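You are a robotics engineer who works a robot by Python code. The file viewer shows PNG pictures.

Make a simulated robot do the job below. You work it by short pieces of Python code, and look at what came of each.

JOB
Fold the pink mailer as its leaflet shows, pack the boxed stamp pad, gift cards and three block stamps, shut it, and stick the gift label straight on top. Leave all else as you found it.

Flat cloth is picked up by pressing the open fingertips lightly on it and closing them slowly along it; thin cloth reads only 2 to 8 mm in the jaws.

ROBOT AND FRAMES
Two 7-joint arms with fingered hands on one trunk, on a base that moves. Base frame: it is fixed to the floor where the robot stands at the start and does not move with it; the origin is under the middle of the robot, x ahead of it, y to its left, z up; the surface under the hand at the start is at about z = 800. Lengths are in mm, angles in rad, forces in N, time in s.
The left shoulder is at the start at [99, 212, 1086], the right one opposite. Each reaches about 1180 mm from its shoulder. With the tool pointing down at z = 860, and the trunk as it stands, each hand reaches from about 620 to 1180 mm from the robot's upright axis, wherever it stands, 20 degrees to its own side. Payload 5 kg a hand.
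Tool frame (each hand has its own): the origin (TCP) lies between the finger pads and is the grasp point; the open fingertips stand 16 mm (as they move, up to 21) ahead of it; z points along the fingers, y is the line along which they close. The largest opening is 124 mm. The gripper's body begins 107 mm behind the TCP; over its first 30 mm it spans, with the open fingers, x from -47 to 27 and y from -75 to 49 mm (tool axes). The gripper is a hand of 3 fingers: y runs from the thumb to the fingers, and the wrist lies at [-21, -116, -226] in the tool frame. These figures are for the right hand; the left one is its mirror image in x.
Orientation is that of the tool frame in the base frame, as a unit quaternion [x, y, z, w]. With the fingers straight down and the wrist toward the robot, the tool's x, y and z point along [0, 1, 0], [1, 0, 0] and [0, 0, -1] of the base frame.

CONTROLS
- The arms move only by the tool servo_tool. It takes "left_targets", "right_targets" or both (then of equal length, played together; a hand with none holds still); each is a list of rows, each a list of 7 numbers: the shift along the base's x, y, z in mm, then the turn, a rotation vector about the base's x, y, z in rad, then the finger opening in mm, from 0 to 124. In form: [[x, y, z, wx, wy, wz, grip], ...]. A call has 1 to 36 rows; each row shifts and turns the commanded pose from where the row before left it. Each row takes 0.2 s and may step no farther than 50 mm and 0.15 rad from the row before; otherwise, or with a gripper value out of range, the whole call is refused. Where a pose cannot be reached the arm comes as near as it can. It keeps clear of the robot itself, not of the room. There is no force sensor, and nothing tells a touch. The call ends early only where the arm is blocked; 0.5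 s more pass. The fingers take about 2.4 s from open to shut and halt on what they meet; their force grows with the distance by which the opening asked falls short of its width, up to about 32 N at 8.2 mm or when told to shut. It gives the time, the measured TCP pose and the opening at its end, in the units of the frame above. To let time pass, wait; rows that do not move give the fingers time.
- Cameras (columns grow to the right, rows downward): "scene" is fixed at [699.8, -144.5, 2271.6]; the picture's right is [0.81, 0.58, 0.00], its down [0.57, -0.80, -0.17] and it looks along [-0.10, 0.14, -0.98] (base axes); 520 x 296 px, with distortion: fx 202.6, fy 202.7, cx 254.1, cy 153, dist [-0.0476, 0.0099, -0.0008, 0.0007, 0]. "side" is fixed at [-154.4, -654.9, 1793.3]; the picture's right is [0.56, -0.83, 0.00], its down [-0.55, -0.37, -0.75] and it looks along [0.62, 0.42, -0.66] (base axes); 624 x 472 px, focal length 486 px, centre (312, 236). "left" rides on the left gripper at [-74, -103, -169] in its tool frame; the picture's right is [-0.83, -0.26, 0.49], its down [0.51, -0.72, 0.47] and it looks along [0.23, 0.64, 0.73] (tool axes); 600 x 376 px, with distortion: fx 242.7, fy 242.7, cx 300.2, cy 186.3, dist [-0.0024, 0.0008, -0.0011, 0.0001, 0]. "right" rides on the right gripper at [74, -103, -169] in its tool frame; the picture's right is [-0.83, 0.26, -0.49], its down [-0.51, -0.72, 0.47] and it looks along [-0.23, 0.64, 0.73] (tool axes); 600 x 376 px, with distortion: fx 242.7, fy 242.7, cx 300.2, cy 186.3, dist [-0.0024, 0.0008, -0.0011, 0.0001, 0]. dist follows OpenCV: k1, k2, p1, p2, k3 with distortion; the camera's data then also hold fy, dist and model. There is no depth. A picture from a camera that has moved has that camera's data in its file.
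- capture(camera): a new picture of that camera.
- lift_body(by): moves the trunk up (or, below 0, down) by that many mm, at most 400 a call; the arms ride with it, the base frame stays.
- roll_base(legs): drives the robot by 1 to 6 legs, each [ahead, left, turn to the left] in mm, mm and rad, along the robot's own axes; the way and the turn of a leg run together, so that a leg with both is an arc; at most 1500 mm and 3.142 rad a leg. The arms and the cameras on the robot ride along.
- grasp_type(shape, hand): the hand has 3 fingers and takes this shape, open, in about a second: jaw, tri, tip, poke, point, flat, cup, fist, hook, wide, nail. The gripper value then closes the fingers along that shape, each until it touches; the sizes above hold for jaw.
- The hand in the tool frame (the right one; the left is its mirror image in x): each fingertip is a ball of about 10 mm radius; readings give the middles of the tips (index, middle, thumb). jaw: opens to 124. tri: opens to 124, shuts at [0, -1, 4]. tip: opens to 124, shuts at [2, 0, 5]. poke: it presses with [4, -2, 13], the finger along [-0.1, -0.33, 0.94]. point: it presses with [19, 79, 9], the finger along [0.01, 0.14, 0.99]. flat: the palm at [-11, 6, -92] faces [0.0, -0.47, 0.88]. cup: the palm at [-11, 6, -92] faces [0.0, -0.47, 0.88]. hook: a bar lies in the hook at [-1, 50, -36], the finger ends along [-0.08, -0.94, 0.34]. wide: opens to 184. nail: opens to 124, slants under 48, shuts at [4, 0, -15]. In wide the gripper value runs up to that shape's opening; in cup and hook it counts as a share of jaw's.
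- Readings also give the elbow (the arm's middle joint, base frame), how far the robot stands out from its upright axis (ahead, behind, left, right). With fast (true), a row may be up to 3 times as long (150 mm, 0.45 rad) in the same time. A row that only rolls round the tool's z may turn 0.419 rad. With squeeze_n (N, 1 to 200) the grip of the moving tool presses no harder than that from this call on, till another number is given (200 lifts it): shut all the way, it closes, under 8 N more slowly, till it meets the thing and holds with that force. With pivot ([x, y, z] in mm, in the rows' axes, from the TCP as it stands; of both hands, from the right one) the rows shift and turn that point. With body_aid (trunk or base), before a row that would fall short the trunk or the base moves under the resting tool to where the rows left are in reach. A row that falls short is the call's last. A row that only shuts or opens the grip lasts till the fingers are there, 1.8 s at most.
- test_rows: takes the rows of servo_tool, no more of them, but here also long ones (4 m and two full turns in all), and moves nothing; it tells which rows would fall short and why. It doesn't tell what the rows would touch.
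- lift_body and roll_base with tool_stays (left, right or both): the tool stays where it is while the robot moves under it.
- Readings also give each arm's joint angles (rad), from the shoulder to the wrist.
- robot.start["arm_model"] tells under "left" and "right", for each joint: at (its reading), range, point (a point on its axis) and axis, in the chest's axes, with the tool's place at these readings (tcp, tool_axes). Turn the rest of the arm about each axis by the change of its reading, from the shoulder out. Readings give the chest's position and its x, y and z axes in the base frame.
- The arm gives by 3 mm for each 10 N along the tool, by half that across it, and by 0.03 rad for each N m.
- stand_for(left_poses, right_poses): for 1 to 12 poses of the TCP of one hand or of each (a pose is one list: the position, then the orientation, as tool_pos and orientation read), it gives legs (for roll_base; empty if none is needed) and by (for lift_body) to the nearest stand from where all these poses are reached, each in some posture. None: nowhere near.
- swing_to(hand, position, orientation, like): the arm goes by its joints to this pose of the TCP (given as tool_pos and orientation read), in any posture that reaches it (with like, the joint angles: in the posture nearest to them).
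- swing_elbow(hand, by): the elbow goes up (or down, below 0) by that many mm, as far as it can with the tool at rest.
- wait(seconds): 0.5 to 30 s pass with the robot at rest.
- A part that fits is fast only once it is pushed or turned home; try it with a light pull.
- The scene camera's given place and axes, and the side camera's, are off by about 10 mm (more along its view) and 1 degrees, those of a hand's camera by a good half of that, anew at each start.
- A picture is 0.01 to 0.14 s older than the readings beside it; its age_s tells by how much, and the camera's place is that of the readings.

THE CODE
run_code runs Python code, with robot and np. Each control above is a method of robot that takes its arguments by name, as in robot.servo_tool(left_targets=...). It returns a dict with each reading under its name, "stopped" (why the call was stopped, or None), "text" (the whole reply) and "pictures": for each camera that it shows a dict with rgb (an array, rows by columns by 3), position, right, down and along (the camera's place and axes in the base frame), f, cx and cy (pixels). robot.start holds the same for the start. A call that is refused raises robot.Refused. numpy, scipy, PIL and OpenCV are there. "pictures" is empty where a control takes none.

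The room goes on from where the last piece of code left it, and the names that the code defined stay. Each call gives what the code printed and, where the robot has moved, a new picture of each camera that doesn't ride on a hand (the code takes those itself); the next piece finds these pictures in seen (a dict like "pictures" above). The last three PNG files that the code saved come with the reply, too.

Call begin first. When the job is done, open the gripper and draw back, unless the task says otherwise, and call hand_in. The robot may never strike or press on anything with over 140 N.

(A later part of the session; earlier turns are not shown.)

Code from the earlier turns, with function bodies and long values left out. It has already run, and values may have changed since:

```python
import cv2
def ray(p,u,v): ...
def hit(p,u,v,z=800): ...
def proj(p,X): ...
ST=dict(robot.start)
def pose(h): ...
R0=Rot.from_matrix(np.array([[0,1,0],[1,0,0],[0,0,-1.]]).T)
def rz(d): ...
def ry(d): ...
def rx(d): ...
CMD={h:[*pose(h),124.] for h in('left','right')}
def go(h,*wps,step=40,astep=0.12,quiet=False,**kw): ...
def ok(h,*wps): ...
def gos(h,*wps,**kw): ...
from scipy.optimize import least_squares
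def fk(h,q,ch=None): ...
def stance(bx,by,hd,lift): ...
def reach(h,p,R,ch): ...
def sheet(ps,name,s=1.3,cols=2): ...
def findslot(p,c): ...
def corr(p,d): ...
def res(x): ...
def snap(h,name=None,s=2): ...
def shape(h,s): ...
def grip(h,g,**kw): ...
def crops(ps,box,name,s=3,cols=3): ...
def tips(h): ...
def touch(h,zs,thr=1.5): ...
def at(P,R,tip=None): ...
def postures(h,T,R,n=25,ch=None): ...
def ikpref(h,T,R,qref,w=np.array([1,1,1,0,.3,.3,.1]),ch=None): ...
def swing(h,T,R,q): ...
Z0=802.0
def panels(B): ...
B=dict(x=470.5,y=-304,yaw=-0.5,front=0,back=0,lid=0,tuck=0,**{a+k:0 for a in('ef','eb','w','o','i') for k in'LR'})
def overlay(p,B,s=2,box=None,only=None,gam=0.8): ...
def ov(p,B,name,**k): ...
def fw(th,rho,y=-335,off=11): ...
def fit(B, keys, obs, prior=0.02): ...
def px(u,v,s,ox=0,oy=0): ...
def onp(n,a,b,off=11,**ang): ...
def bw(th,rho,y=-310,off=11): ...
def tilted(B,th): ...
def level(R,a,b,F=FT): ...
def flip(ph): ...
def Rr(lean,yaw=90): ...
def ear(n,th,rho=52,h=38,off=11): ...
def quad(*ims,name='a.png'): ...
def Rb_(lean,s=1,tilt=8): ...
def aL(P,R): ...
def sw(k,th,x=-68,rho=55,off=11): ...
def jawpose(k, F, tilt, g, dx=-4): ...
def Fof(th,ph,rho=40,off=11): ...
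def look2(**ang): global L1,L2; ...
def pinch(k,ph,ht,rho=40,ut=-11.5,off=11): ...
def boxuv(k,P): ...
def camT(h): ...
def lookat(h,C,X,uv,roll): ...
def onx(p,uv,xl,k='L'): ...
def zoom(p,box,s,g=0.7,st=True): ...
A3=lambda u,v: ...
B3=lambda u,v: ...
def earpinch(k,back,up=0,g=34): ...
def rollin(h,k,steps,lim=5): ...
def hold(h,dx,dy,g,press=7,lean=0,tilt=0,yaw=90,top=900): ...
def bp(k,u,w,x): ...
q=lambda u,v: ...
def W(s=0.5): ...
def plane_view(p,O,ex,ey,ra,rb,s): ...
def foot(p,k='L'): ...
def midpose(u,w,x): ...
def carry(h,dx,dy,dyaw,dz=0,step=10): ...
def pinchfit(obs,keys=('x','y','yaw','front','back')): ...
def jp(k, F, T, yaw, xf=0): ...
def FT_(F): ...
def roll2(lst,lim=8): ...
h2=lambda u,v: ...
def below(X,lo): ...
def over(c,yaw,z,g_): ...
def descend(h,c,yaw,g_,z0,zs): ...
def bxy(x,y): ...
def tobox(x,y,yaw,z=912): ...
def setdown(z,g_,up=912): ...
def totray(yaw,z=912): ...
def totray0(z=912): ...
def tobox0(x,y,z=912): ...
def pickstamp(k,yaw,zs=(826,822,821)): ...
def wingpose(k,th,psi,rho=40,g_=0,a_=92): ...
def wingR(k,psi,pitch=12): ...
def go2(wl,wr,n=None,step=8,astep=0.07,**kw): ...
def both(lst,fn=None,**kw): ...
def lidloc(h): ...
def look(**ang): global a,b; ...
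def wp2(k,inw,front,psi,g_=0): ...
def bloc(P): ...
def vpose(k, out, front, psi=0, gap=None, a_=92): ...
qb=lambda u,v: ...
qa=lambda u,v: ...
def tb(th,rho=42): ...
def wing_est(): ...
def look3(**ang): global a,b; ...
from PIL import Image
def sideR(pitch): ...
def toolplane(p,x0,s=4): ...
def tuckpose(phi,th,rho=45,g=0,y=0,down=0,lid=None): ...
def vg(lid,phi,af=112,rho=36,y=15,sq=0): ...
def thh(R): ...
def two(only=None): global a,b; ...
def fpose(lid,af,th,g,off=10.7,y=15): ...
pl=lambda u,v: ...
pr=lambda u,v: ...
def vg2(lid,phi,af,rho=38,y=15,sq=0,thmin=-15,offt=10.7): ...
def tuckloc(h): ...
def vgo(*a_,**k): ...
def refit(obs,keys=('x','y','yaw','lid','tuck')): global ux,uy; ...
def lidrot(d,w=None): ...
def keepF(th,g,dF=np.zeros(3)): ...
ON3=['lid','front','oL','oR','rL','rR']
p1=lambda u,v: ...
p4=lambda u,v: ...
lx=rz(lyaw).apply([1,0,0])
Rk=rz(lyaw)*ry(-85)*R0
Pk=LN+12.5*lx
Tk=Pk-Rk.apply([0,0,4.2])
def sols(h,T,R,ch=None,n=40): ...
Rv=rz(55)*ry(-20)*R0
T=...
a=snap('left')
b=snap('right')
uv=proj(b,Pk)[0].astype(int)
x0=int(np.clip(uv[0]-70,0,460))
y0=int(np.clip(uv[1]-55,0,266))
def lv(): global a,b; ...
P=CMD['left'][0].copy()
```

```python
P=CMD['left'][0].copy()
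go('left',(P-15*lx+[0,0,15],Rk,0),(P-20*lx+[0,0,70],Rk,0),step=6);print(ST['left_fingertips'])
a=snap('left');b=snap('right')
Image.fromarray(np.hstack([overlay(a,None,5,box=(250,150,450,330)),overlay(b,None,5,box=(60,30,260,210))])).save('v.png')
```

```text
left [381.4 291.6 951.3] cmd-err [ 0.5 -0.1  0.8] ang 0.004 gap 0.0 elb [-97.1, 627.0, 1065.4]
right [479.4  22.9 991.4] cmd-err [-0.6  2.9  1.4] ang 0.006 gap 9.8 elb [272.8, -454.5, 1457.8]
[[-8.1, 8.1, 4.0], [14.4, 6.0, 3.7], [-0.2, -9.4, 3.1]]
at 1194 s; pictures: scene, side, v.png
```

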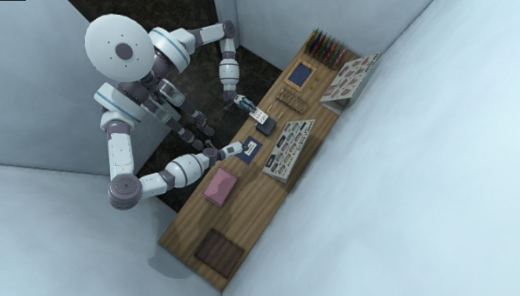

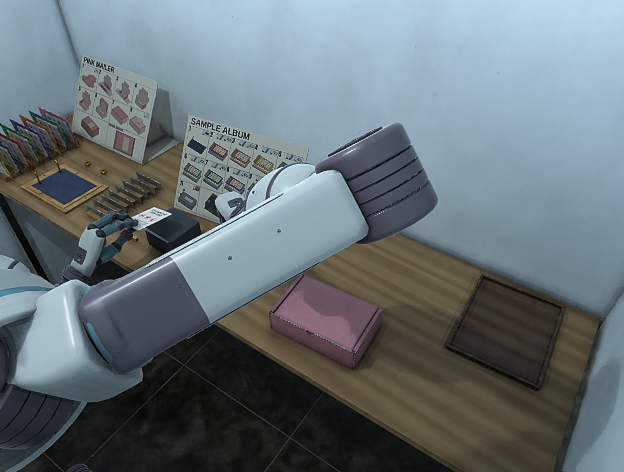

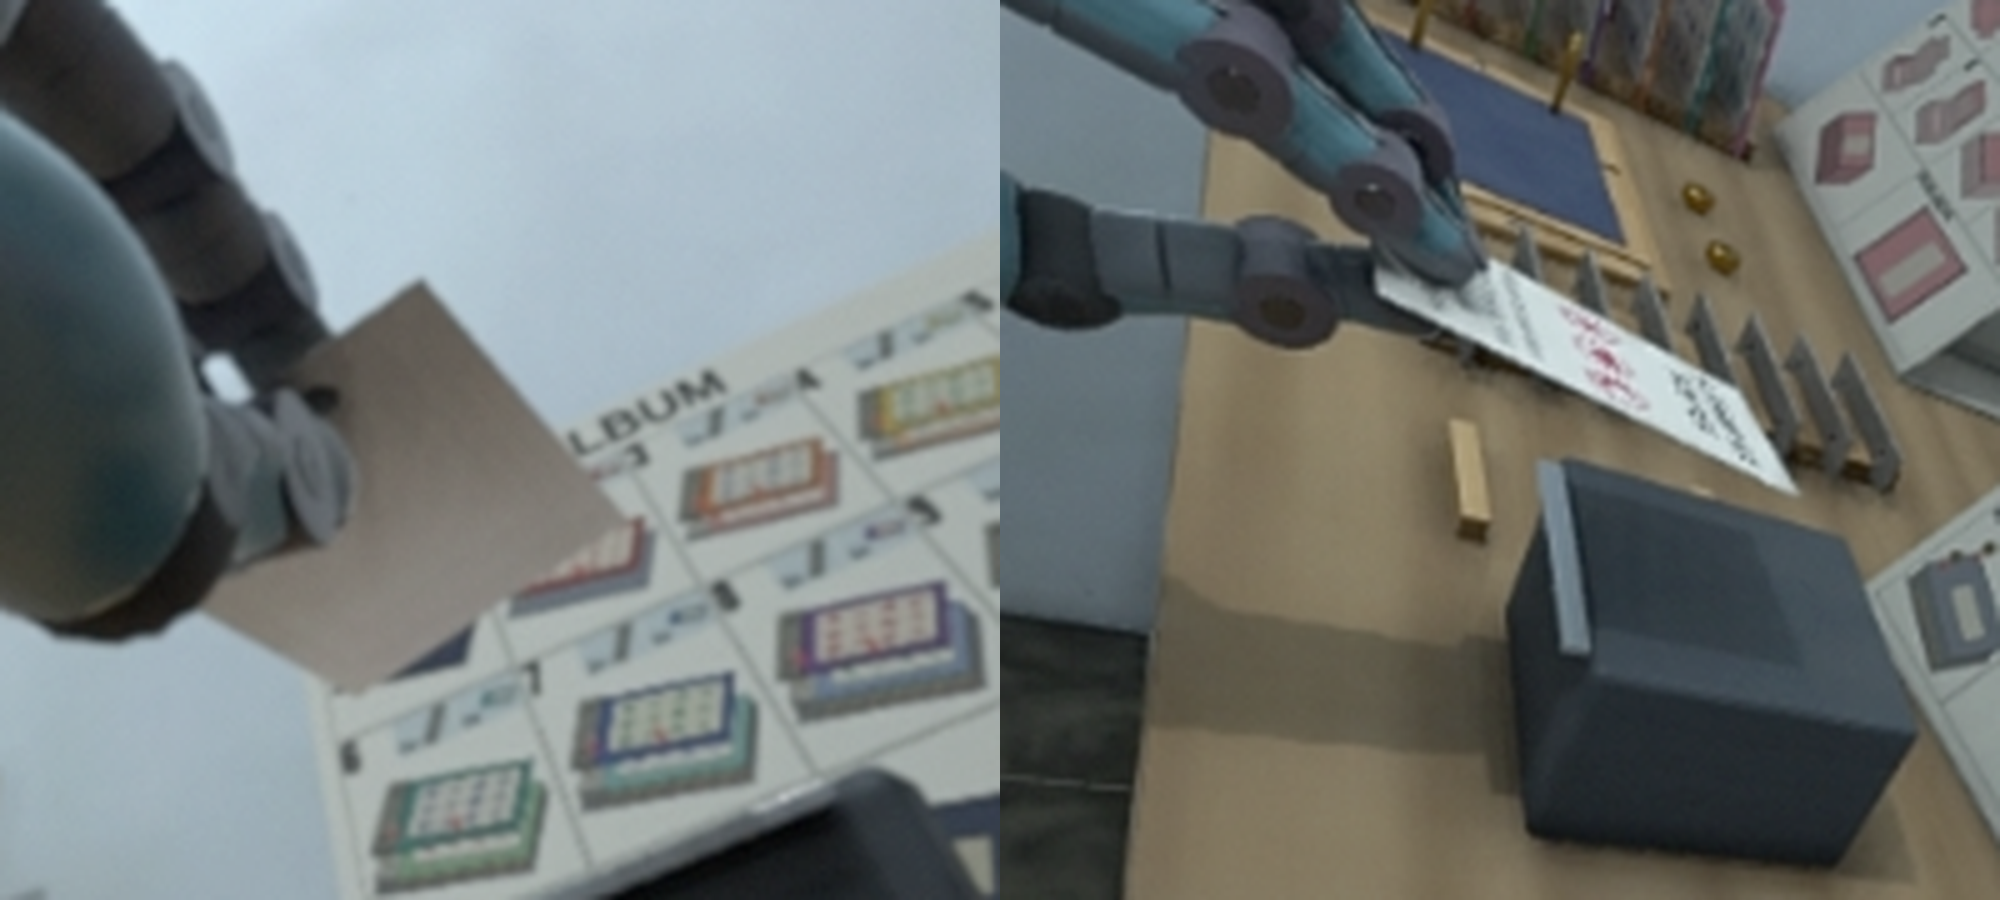

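```python
LC={'FL':[57,38,0],'FR':[57,-38,0],'NR':[-57,-38,0],'NL':[-57,38,0]}
def labfit(obs,x0):
    def f(x):
        R=rz(x[3])*ry(x[4])*rx(x[5]);r=[]
        for p,n,uv in obs:
            if isinstance(n,str): r+=list(proj(p,x[:3]+R.apply(LC[n]))[0]-uv)
            else:
                a_,c_=proj(p,x[:3]+R.apply([LC[n[0]],LC[n[1]]]));d=(c_-a_)/np.linalg.norm(c_-a_);e=np.array(uv)-a_;r.append(d[0]*e[1]-d[1]*e[0])
        return np.r_[r,0.005*(x-x0)]
    s=least_squares(f,np.array(x0,float));print('label',s.x,'res',s.fun[:-6]);return s.x[:3],rz(s.x[3])*ry(s.x[4])*rx(s.x[5])
pl=lambda u,v:px(u,v,5,250,150);pr=lambda u,v:px(u-1000,v,5,60,30)
Lp,LR=labfit([(a,'NR',pl(420,280)),(a,'FR',pl(630,527)),(a,'FL',pl(345,698)),(a,('FL','NL'),pl(210,618)),(a,('NR','NL'),pl(330,338)),(b,'NR',pr(1376,293)),(b,'FR',pr(1800,494)),(b,'FL',pr(1738,390)),(b,('FL','NL'),pr(1520,271))],[425,291,940,-2,10,0])
P,R=pose('left');HLp=R.inv().apply(Lp-P);HLR=R.inv()*LR
print(HLp,LR.inv().apply(tips('left')-Lp))
```

```text
label [429.1 293.7 942.1  -1.   10.3  -5.5] res [-0.8 -0.3 -1.2 -0.4  0.3 -0.5  0.1 -0.3  0.7  1.5 -0.8  1.4 -0.1  0.   0.4]
[ 3.5 -5.  48.2] [[-45.4 -11.9   7.8]
 [-45.2  10.7   8. ]
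 [-44.6  -2.3  -8.8]]
at 1194 s; pictures: none, as the robot has not moved
```

```python
def toolhit(p,u,v,xt):
    o,d=ray(p,u,v);P,R=pose('left');o=R.inv().apply(o-P);d=R.inv().apply(d);t=(xt-o[0])/d[0];return o+t*d
print('IP cap',toolhit(b,*pr(1283,305),-12),'IP bottom',toolhit(b,*pr(1285,349),-12),'MCP cap',toolhit(b,*pr(1065,303),-14),'MCP bottom',toolhit(b,*pr(1065,330),-14))
RP=rz(78)*R0
gos('right',([470,-250,1020],Rv,10),([520,-400,1000],RP,10),step=35)
shape('right','poke')
go('right',([535,-330,960],RP,CMD['right'][2]),step=25)
print(ST['right_fingertips'],ST['stands out'],ST['right_joint angles'])
b=snap('right');Image.fromarray(overlay(b,B,3,box=(0,60,420,376),only=ON3)).save('v.png')
```

```text
IP cap [-12.  -18.5 -22. ] IP bottom [-12.  -30.  -18.7] MCP cap [-14.  -37.5 -58.9] MCP bottom [-14.  -44.4 -57.8]
left [381.4 291.1 950.9] cmd-err [ 0.5 -0.6  0.4] ang 0.002 gap 0.0 elb [-95.7, 626.6, 1063.8]
right [ 520.4 -399.8  997.6] cmd-err [ 0.4  0.2 -2.4] ang 0.010 gap 9.8 elb [116.9, -626.6, 1381.9]
poke [[3.5, 6.4, 5.0], [-12.9, -4.1, -51.8], [15.0, 0.3, -45.1]] 0.0 None
left [381.5 291.4 951. ] cmd-err [ 0.6 -0.3  0.5] ang 0.006 gap 0.0 elb [-95.7, 626.6, 1063.8]
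right [ 535.5 -327.9  960.4] cmd-err [0.5 2.1 0.4] ang 0.003 gap 0.0 elb [166.0, -599.4, 1379.4]
[[4.5, 1.2, 3.9], [-13.3, -4.8, -57.0], [9.0, -5.3, -49.0]] [750.0, 260.0, 719.0, 691.0] [-0.862, 2.147, 0.799, 1.599, 2.475, -0.789, -1.309]
at 1200 s; pictures: scene, side, v.png
```

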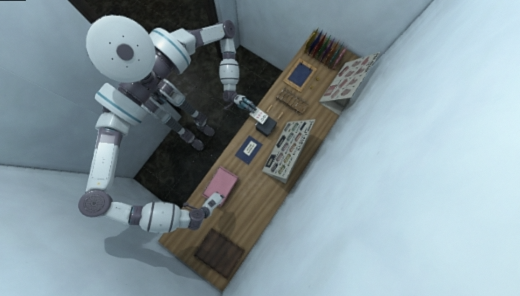

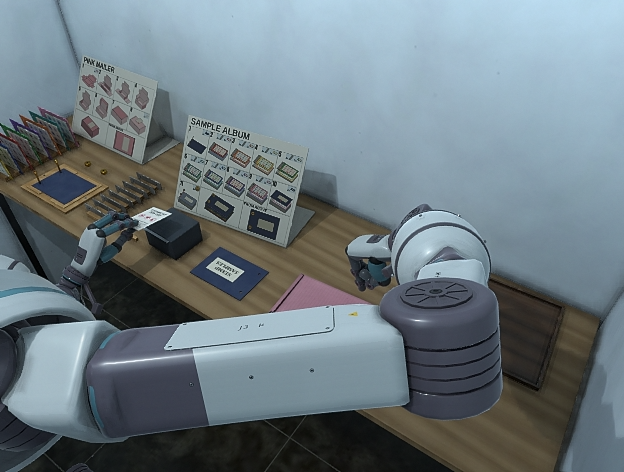

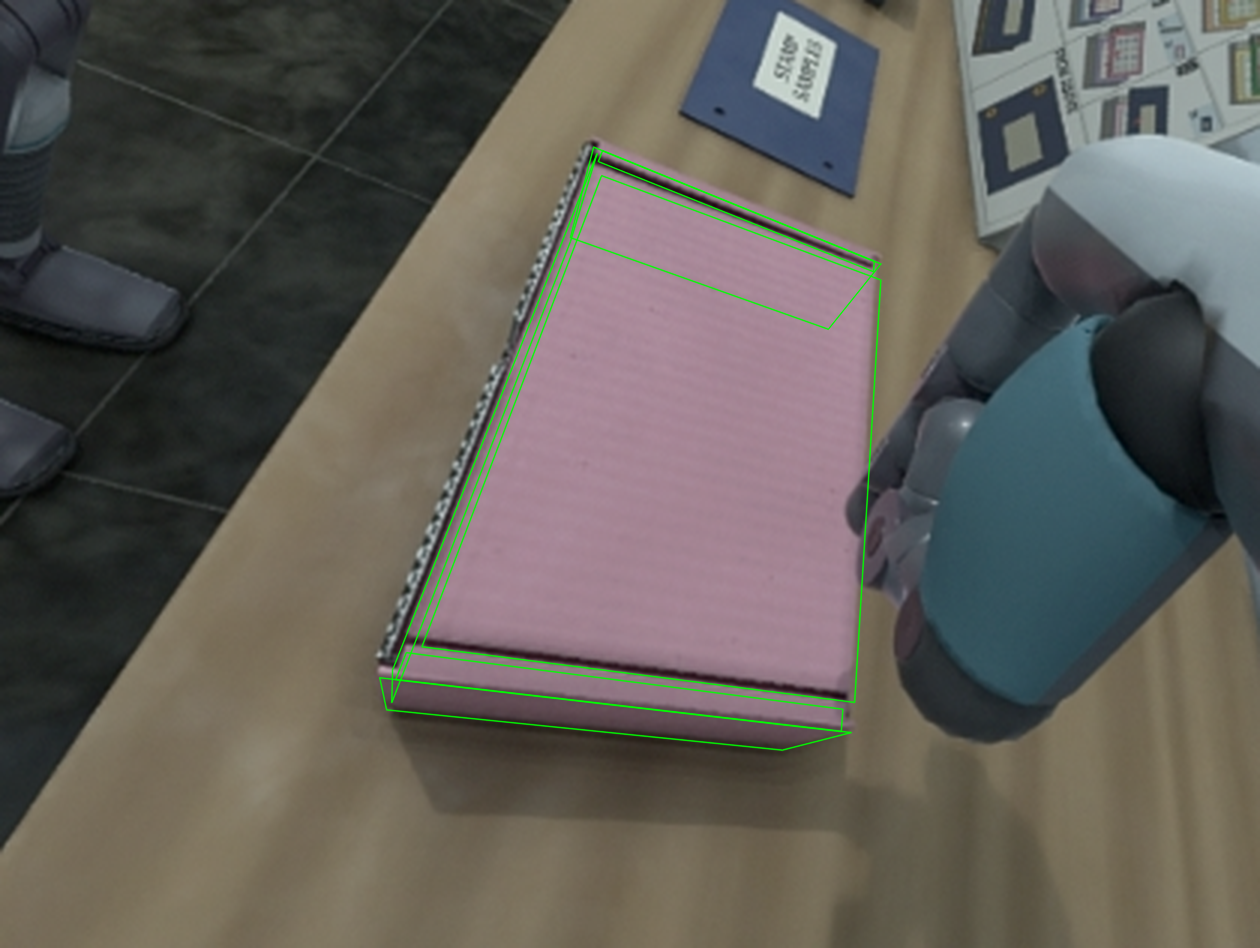

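```python
p3=lambda u,v:px(u,v,3,0,60)
K=np.array([hit(b,*p3(*uv),871) for uv in((593,141),(377,676),(851,733),(881,256))]);print(K)
cen=K.mean(0);e1=(K[0]-K[1]+K[3]-K[2])/2;e2=(K[3]-K[0]+K[2]-K[1])/2
print(cen,np.linalg.norm(e1),np.linalg.norm(e2),np.degrees(np.arctan2(-e1[0],e1[1])),np.degrees(np.arctan2(e2[1],e2[0])))
B.update(x=cen[0],y=cen[1],yaw=float((np.degrees(np.arctan2(-e1[0],e1[1]))*2+np.degrees(np.arctan2(e2[1],e2[0])))/3),front=89.5)
ux=rz(B['yaw']).apply([1,0,0]);uy=rz(B['yaw']).apply([0,1,0])
def labpose(tau,dz=0,dx=0,dy=0,dyaw=0):
    # far edge over its final place, label pitched tau about it
    LRt=rz(B['yaw']+dyaw)*ry(tau);E=bxy(57+dx,-20+dy)+[0,0,Z0+68.6+dz];c=E-LRt.apply([57,0,0])
    R=LRt*HLR.inv();return (c-R.apply(HLp),R,0)
for tau in(14,16,18,20,24):
    T,R,_=labpose(tau);pts=T+R.apply([[0,-9.4,3.1],[0,-18.5,-22],[0,-37.5,-59]]);print(tau,round(thh(R),1),bloc(pts).round(1).tolist())
w=labpose(18,45)
path=[([400,150,975],CMD['left'][1],0),([420,-100,975],w[1],0),w]
print(ok('left',*path,labpose(18,0)))
```

```text
[[ 405.9 -146.2  871. ]
 [ 419.2 -379.1  871. ]
 [ 569.2 -371.3  871. ]
 [ 556.  -135.7  871. ]]
[ 487.6 -258.1  871. ] 234.5723363176863 150.34986471087444 3.225455171254483 3.4912423344551646
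14 81.2 [[-43.7, -22.1, 84.7], [-69.8, -20.7, 79.6], [-109.2, -18.1, 66.5]]
16 79.2 [[-43.0, -22.1, 88.2], [-69.4, -20.7, 84.0], [-109.2, -18.1, 72.3]]
18 77.2 [[-42.3, -22.1, 91.6], [-68.8, -20.7, 88.4], [-109.0, -18.1, 78.1]]
20 75.2 [[-41.4, -22.1, 95.1], [-68.0, -20.7, 92.8], [-108.5, -18.1, 83.9]]
24 71.2 [[-39.3, -22.1, 101.9], [-66.0, -20.7, 101.4], [-107.1, -18.1, 95.4]]
True
at 1200 s; pictures: scene, side
```

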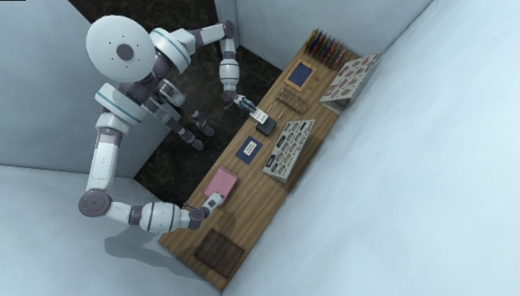

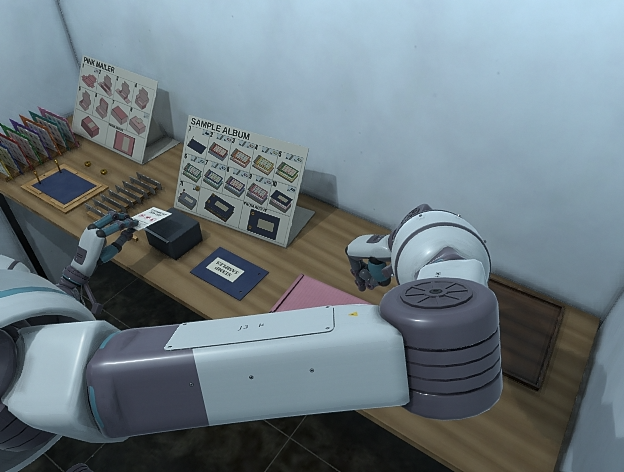

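```python
w=labpose(16,40)
path=[([400,150,975],CMD['left'][1],0),([420,-100,975],w[1],0),w]
gos('left',*path,step=20)
print(ST['left_joint angles'],ST['left_fingertips'])
def showlab(s=3,box=(0,60,420,376)):
    global a,b
    a=snap('left');b=snap('right');P,R=pose('left');c=P+R.apply(HLp);Q=R*HLR
    ims=[]
    for p,bx in((b,(90,90,340,340)),(a,(230,126,480,376))):
        im=overlay(p,None,4,box=bx)
        for pts,col in((c+Q.apply(list(LC.values())),(255,0,0)),(bxy(0,-20)+[0,0,Z0+67.5]+rz(B['yaw']).apply(list(LC.values())),(0,255,0))):
            uv=(proj(p,pts)+0.5-bx[:2])*4-0.5
            cv2.polylines(im,[np.round(uv*16).astype(np.int32)],True,col,1,cv2.LINE_AA,4)
        ims.append(im)
    Image.fromarray(np.hstack(ims)).save('v.png')
showlab()
```

```text
left [ 444.1 -284.3  941.9] cmd-err [-0.5 -0.7  2. ] ang 0.003 gap 0.0 elb [44.9, 151.9, 862.0]
right [ 536.8 -329.2  959.3] cmd-err [ 1.8  0.8 -0.7] ang 0.002 gap 0.0 elb [164.0, -595.7, 1380.6]
[0.66, -0.051, -1.216, 1.527, -1.747, -1.199, 1.531] [[-7.2, 9.3, 4.7], [16.2, 5.9, 4.1], [0.6, -9.0, 3.3]]
at 1207 s; pictures: scene, side, v.png
```

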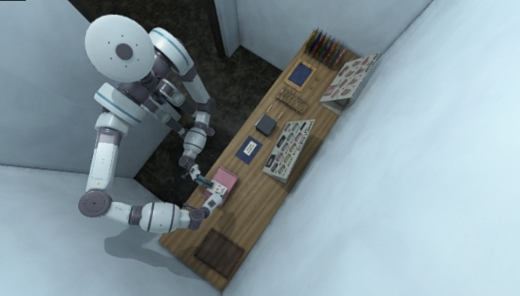

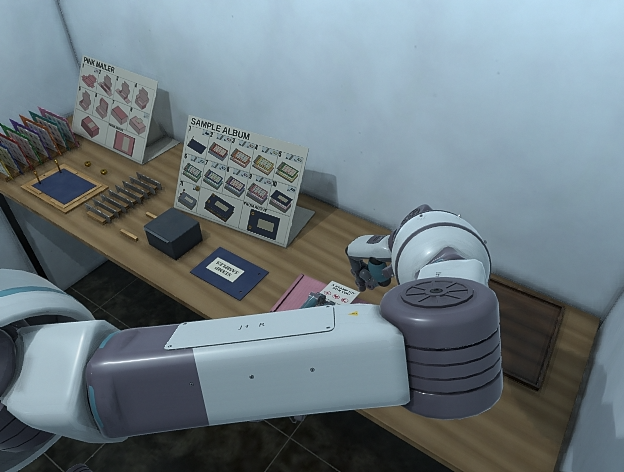

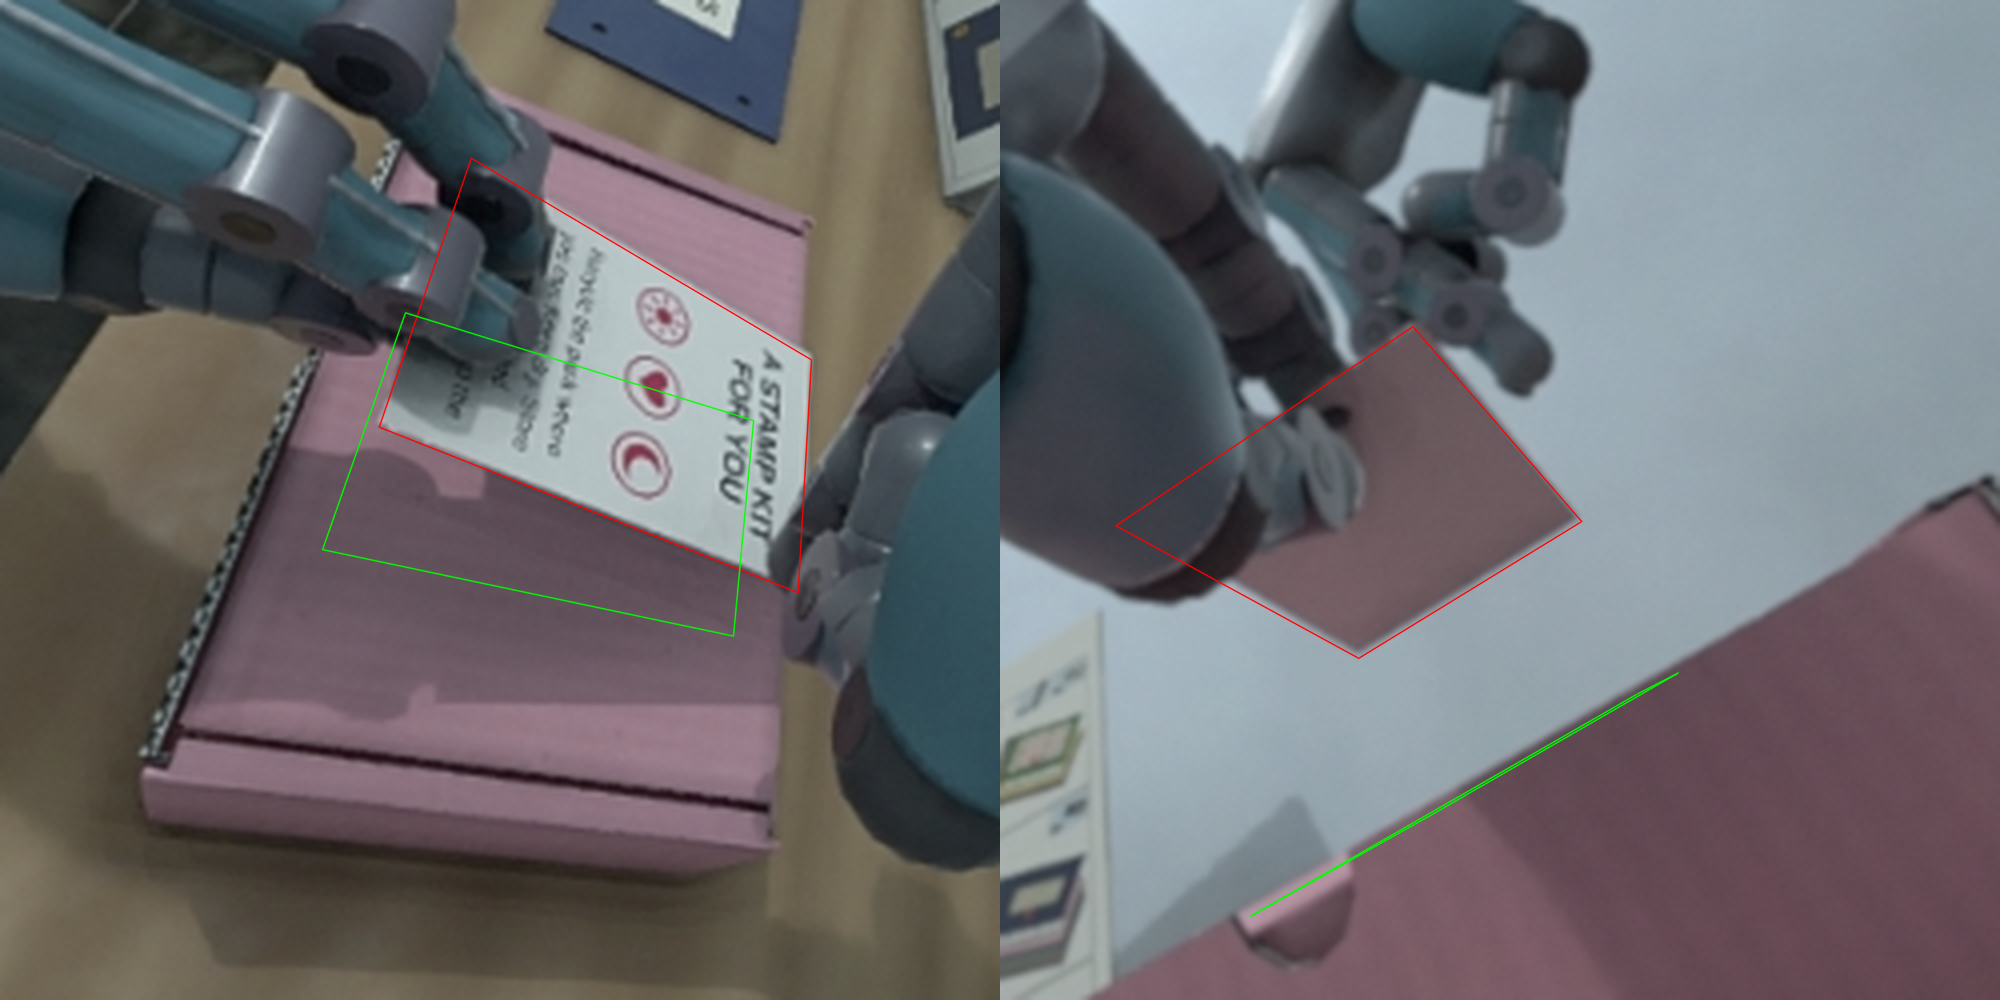

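```python
pr=lambda u,v:px(u,v,4,90,90);pl=lambda u,v:px(u-1000,v,4,230,126)
def relab(obs):
    global HLp,HLR
    P,R=pose('left');c=P+R.apply(HLp);e=(R*HLR).as_euler('ZYX',degrees=True)
    Lp,LR=labfit(obs,np.r_[c,e]);HLp=R.inv().apply(Lp-P);HLR=R.inv()*LR
    print(bloc(Lp+LR.apply(list(LC.values()))),'yaw rel',LR.as_euler('ZYX',degrees=True)[0]-B['yaw'])
relab([(b,'NR',pr(380,427)),(b,'FL',pr(812,355)),(b,('NR','FR'),pr(765,576)),(b,('NL','FL'),pr(560,206)),(b,('FL','FR'),pr(806,480)),(a,'NR',pl(1412,324)),(a,'FR',pl(1578,519)),(a,'FL',pl(1360,652))])
EL=pose('left')[0]-CMD['left'][0];print(EL)
w=labpose(16.5,10);gos('left',(w[0]-EL,w[1],0),step=8)
showlab()
```

```text
label [ 490.6 -278.7  929.4    3.5   15.7    0.4] res [-0.  -0.2  0.4  0.5 -0.3 -0.3  0.1 -0.  -0.1  0.3 -0.1 -1.1  0.3]
[[ 56.7  17.4 112.3]
 [ 56.7 -58.6 111.7]
 [-53.  -58.8 142.6]
 [-53.1  17.2 143.1]] yaw rel 0.13669855940737863
[-0.5 -0.7  2. ]
left [ 445.5 -282.3  909.7] cmd-err [0.2 0.5 1.7] ang 0.006 gap 0.0 elb [79.5, 165.1, 870.8]
right [ 536.8 -329.2  959.3] cmd-err [ 1.8  0.8 -0.7] ang 0.002 gap 0.0 elb [164.2, -597.0, 1380.5]
at 1208 s; pictures: scene, side, v.png
```

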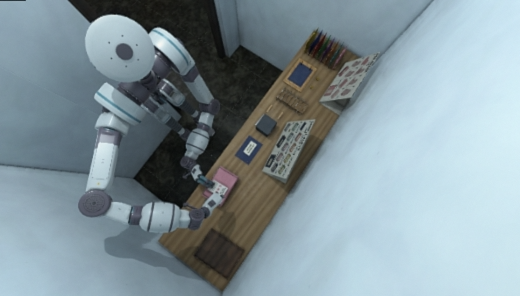

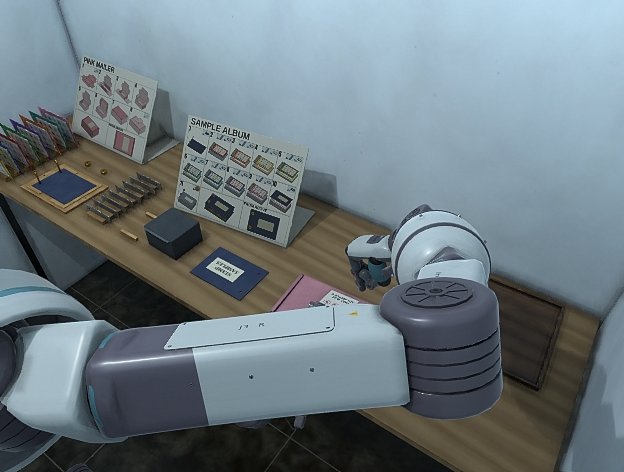

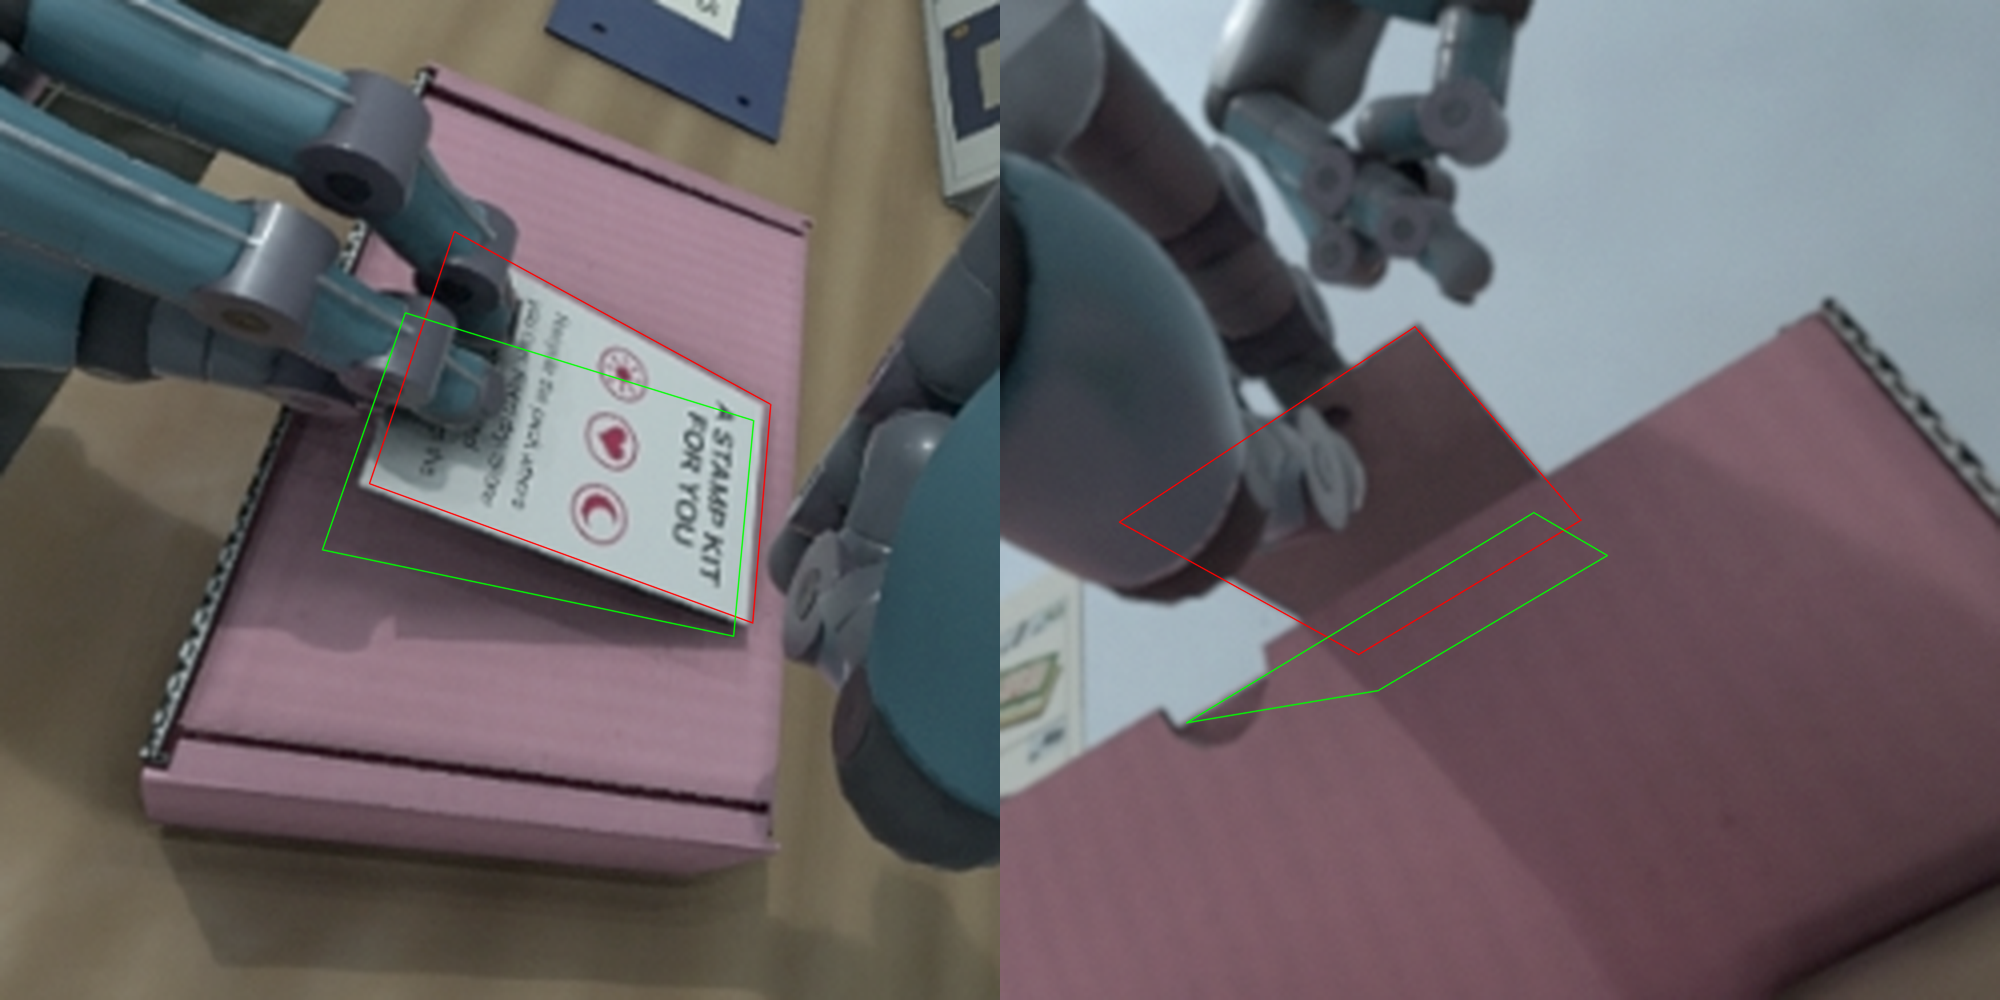

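```python
P=CMD['left'][0].copy();R=CMD['left'][1]
go('left',(P+[0.5,-0.3,-9.5],R,0),step=3)
showlab();Image.open('v.png').save('w.png')
TIP=np.array([4.5,1.2,3.9])
def pk(x,y,w,R=None):
    R=R or RP;return (bxy(x,y)+[0,0,Z0+w]-R.apply(TIP),R,0)
gos('right',pk(47,-20,130),pk(47,-20,92),step=12)
print(bloc(tips('right'))[0],bloc(tips('left')))
showlab()
```

```text
left [ 444.9 -284.   899.8] cmd-err [-0.9 -0.9  1.3] ang 0.003 gap 0.0 elb [73.5, 165.1, 867.8]
right [ 536.6 -329.2  959.5] cmd-err [ 1.6  0.8 -0.5] ang 0.002 gap 0.0 elb [162.5, -597.4, 1380.9]
left [ 445.1 -284.1  899.7] cmd-err [-0.7 -1.   1.2] ang 0.004 gap 0.0 elb [73.5, 165.1, 867.8]
right [ 540.5 -277.   898.4] cmd-err [0.7 0.4 0.5] ang 0.002 gap 0.0 elb [201.2, -572.9, 1352.7]
[ 47.7 -19.6  92.5] [[-37.8 -31.6 105.3]
 [-38.   -9.8 105.5]
 [-42.4 -22.2  88.3]]
at 1211 s; pictures: scene, side, w.png, v.png
```

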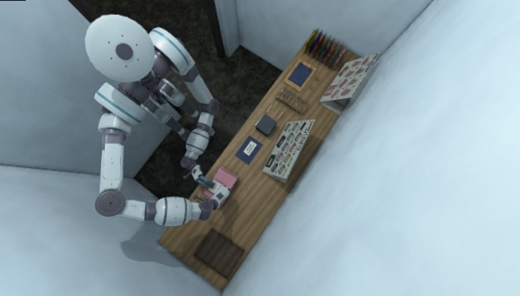

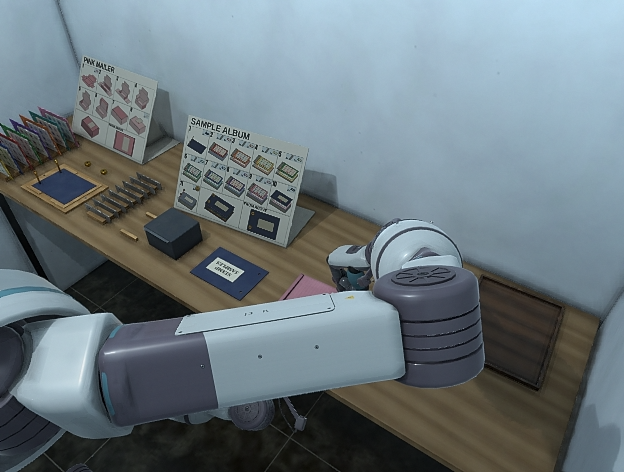

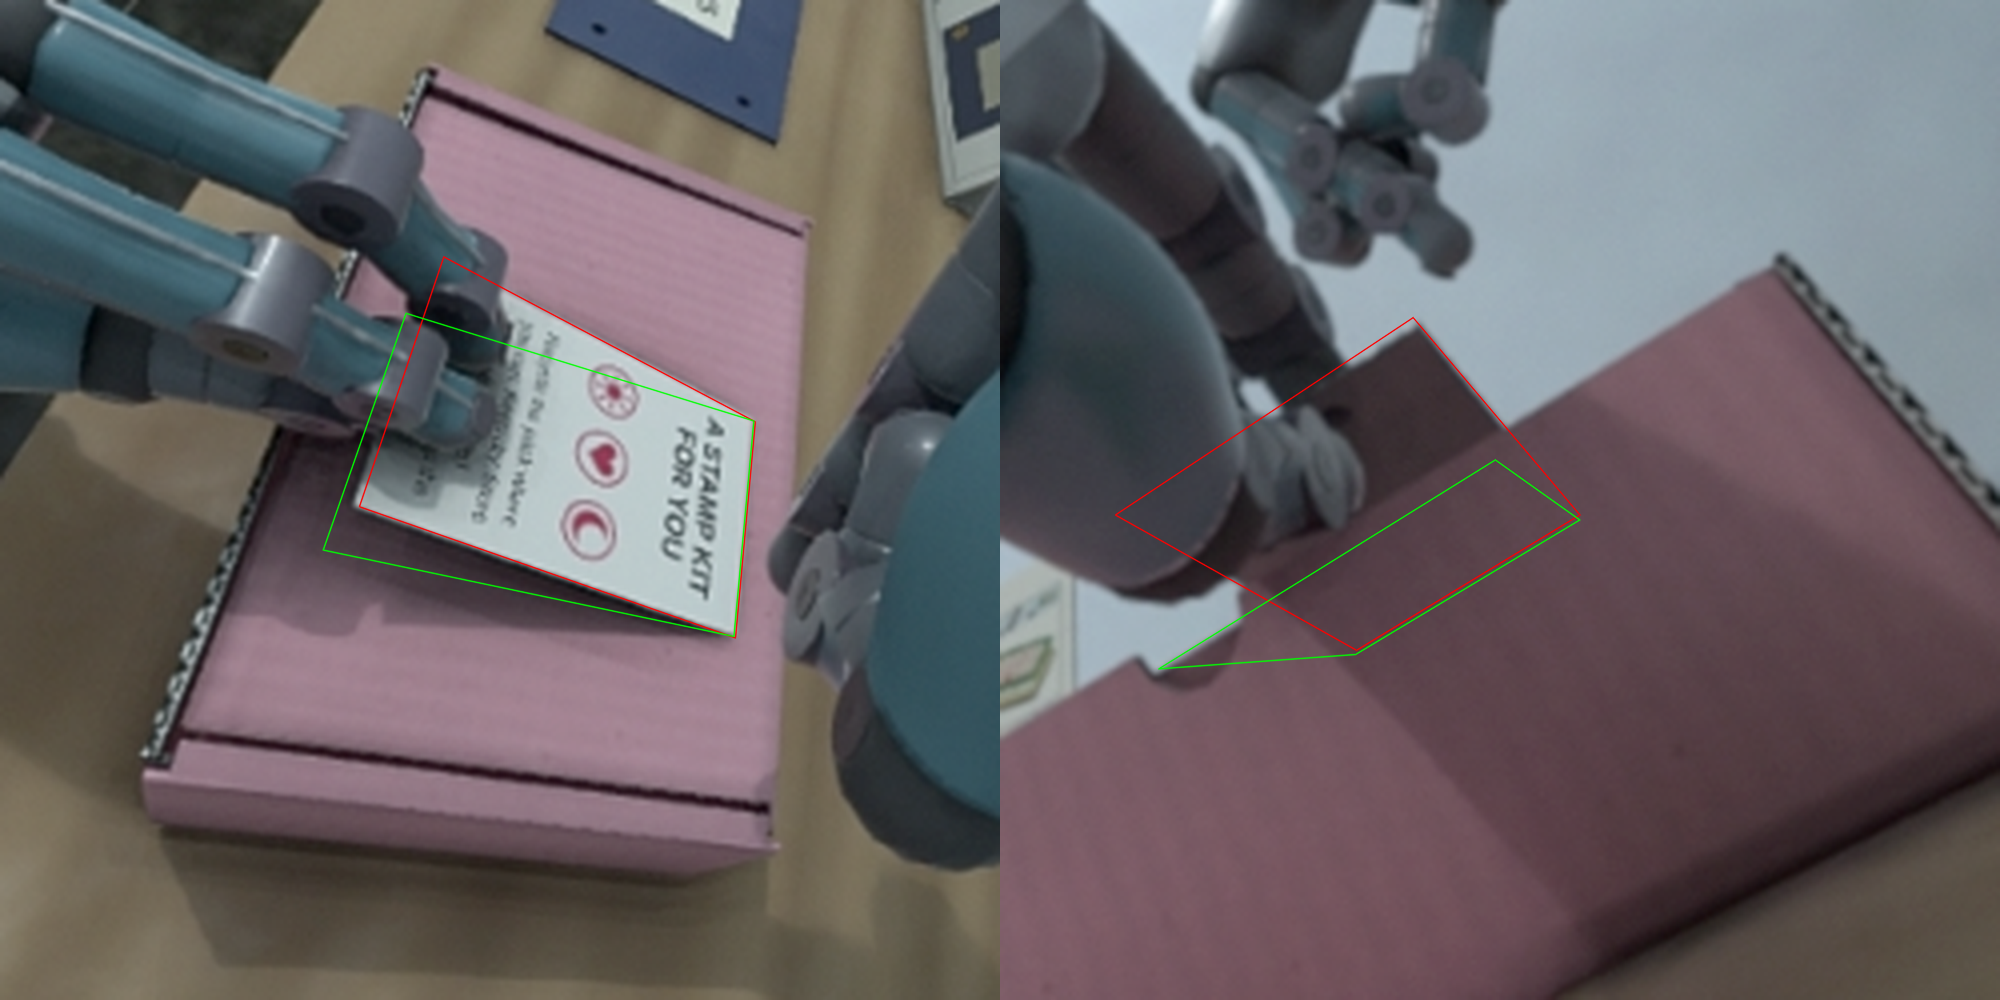

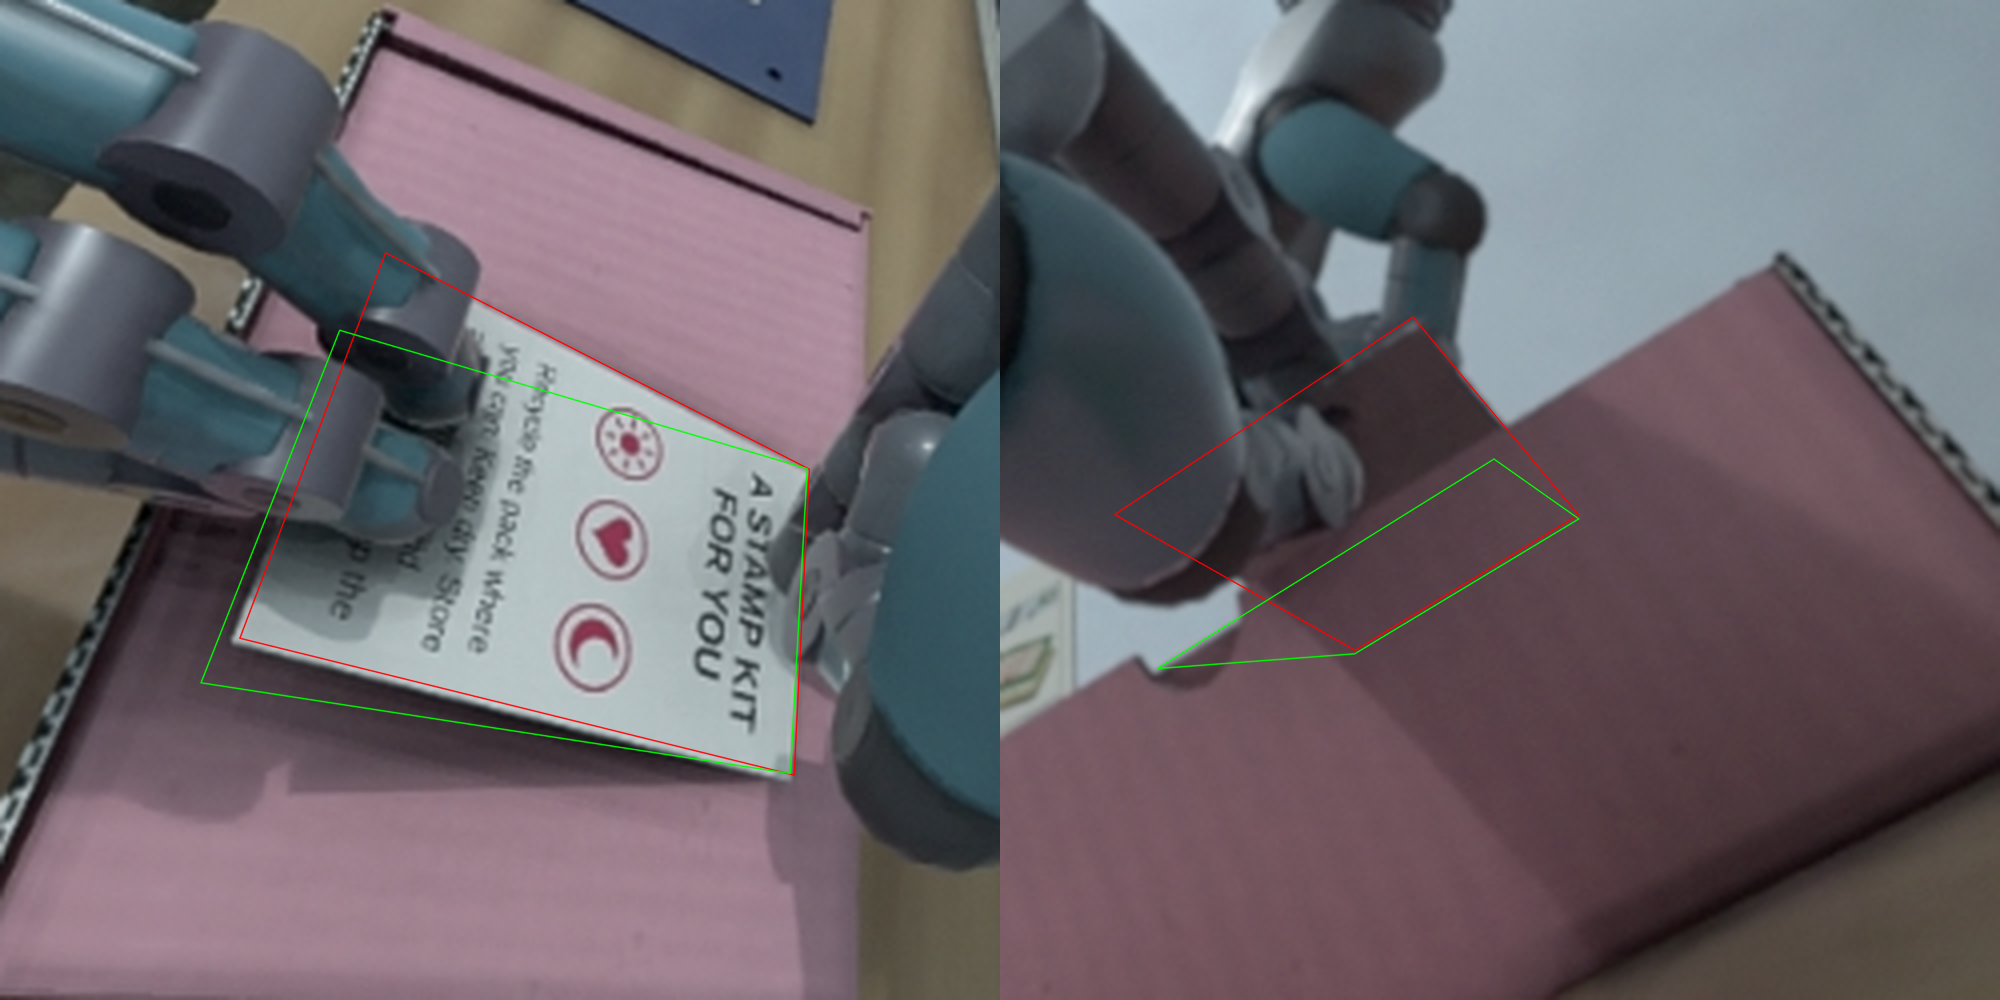

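```python
for w_ in(85,82,79.5):
    go('right',pk(47,-20,w_),step=3,quiet=True);print(w_,bloc(tips('right'))[0],pose('right')[0]-CMD['right'][0],ST['right_fingertips'][0])
showlab();Image.open('v.png').save('w.png')
P=CMD['left'][0].copy();R=CMD['left'][1]
go('left',(P+R.apply([0,3,0]),R,6),(P+R.apply([0,7.5,0]),R,14),step=1.5);print(bloc(tips('left')))
showlab()
```

```text
85 [ 47.6 -18.9  83.3] [ 0.5  1.1 -1.7] [4.5, 1.2, 3.9]
82 [ 47.9 -19.4  83.2] [0.9 0.6 1.2] [4.5, 1.2, 3.9]
79.5 [ 48.5 -19.1  83.2] [1.  1.  3.6] [4.0, 1.2, 3.8]
left [ 446.2 -284.4  908.4] cmd-err [-1.1 -0.7  2.6] ang 0.006 gap 18.2 elb [80.7, 164.0, 875.0]
right [ 540.8 -276.4  888.8] cmd-err [1.  1.  3.4] ang 0.005 gap 0.0 elb [208.1, -569.7, 1349.2]
[[-35.8 -33.3 120.3]
 [-34.2 -10.3 122.2]
 [-44.7 -22.4  87.5]]
at 1215 s; pictures: scene, side, w.png, v.png
```

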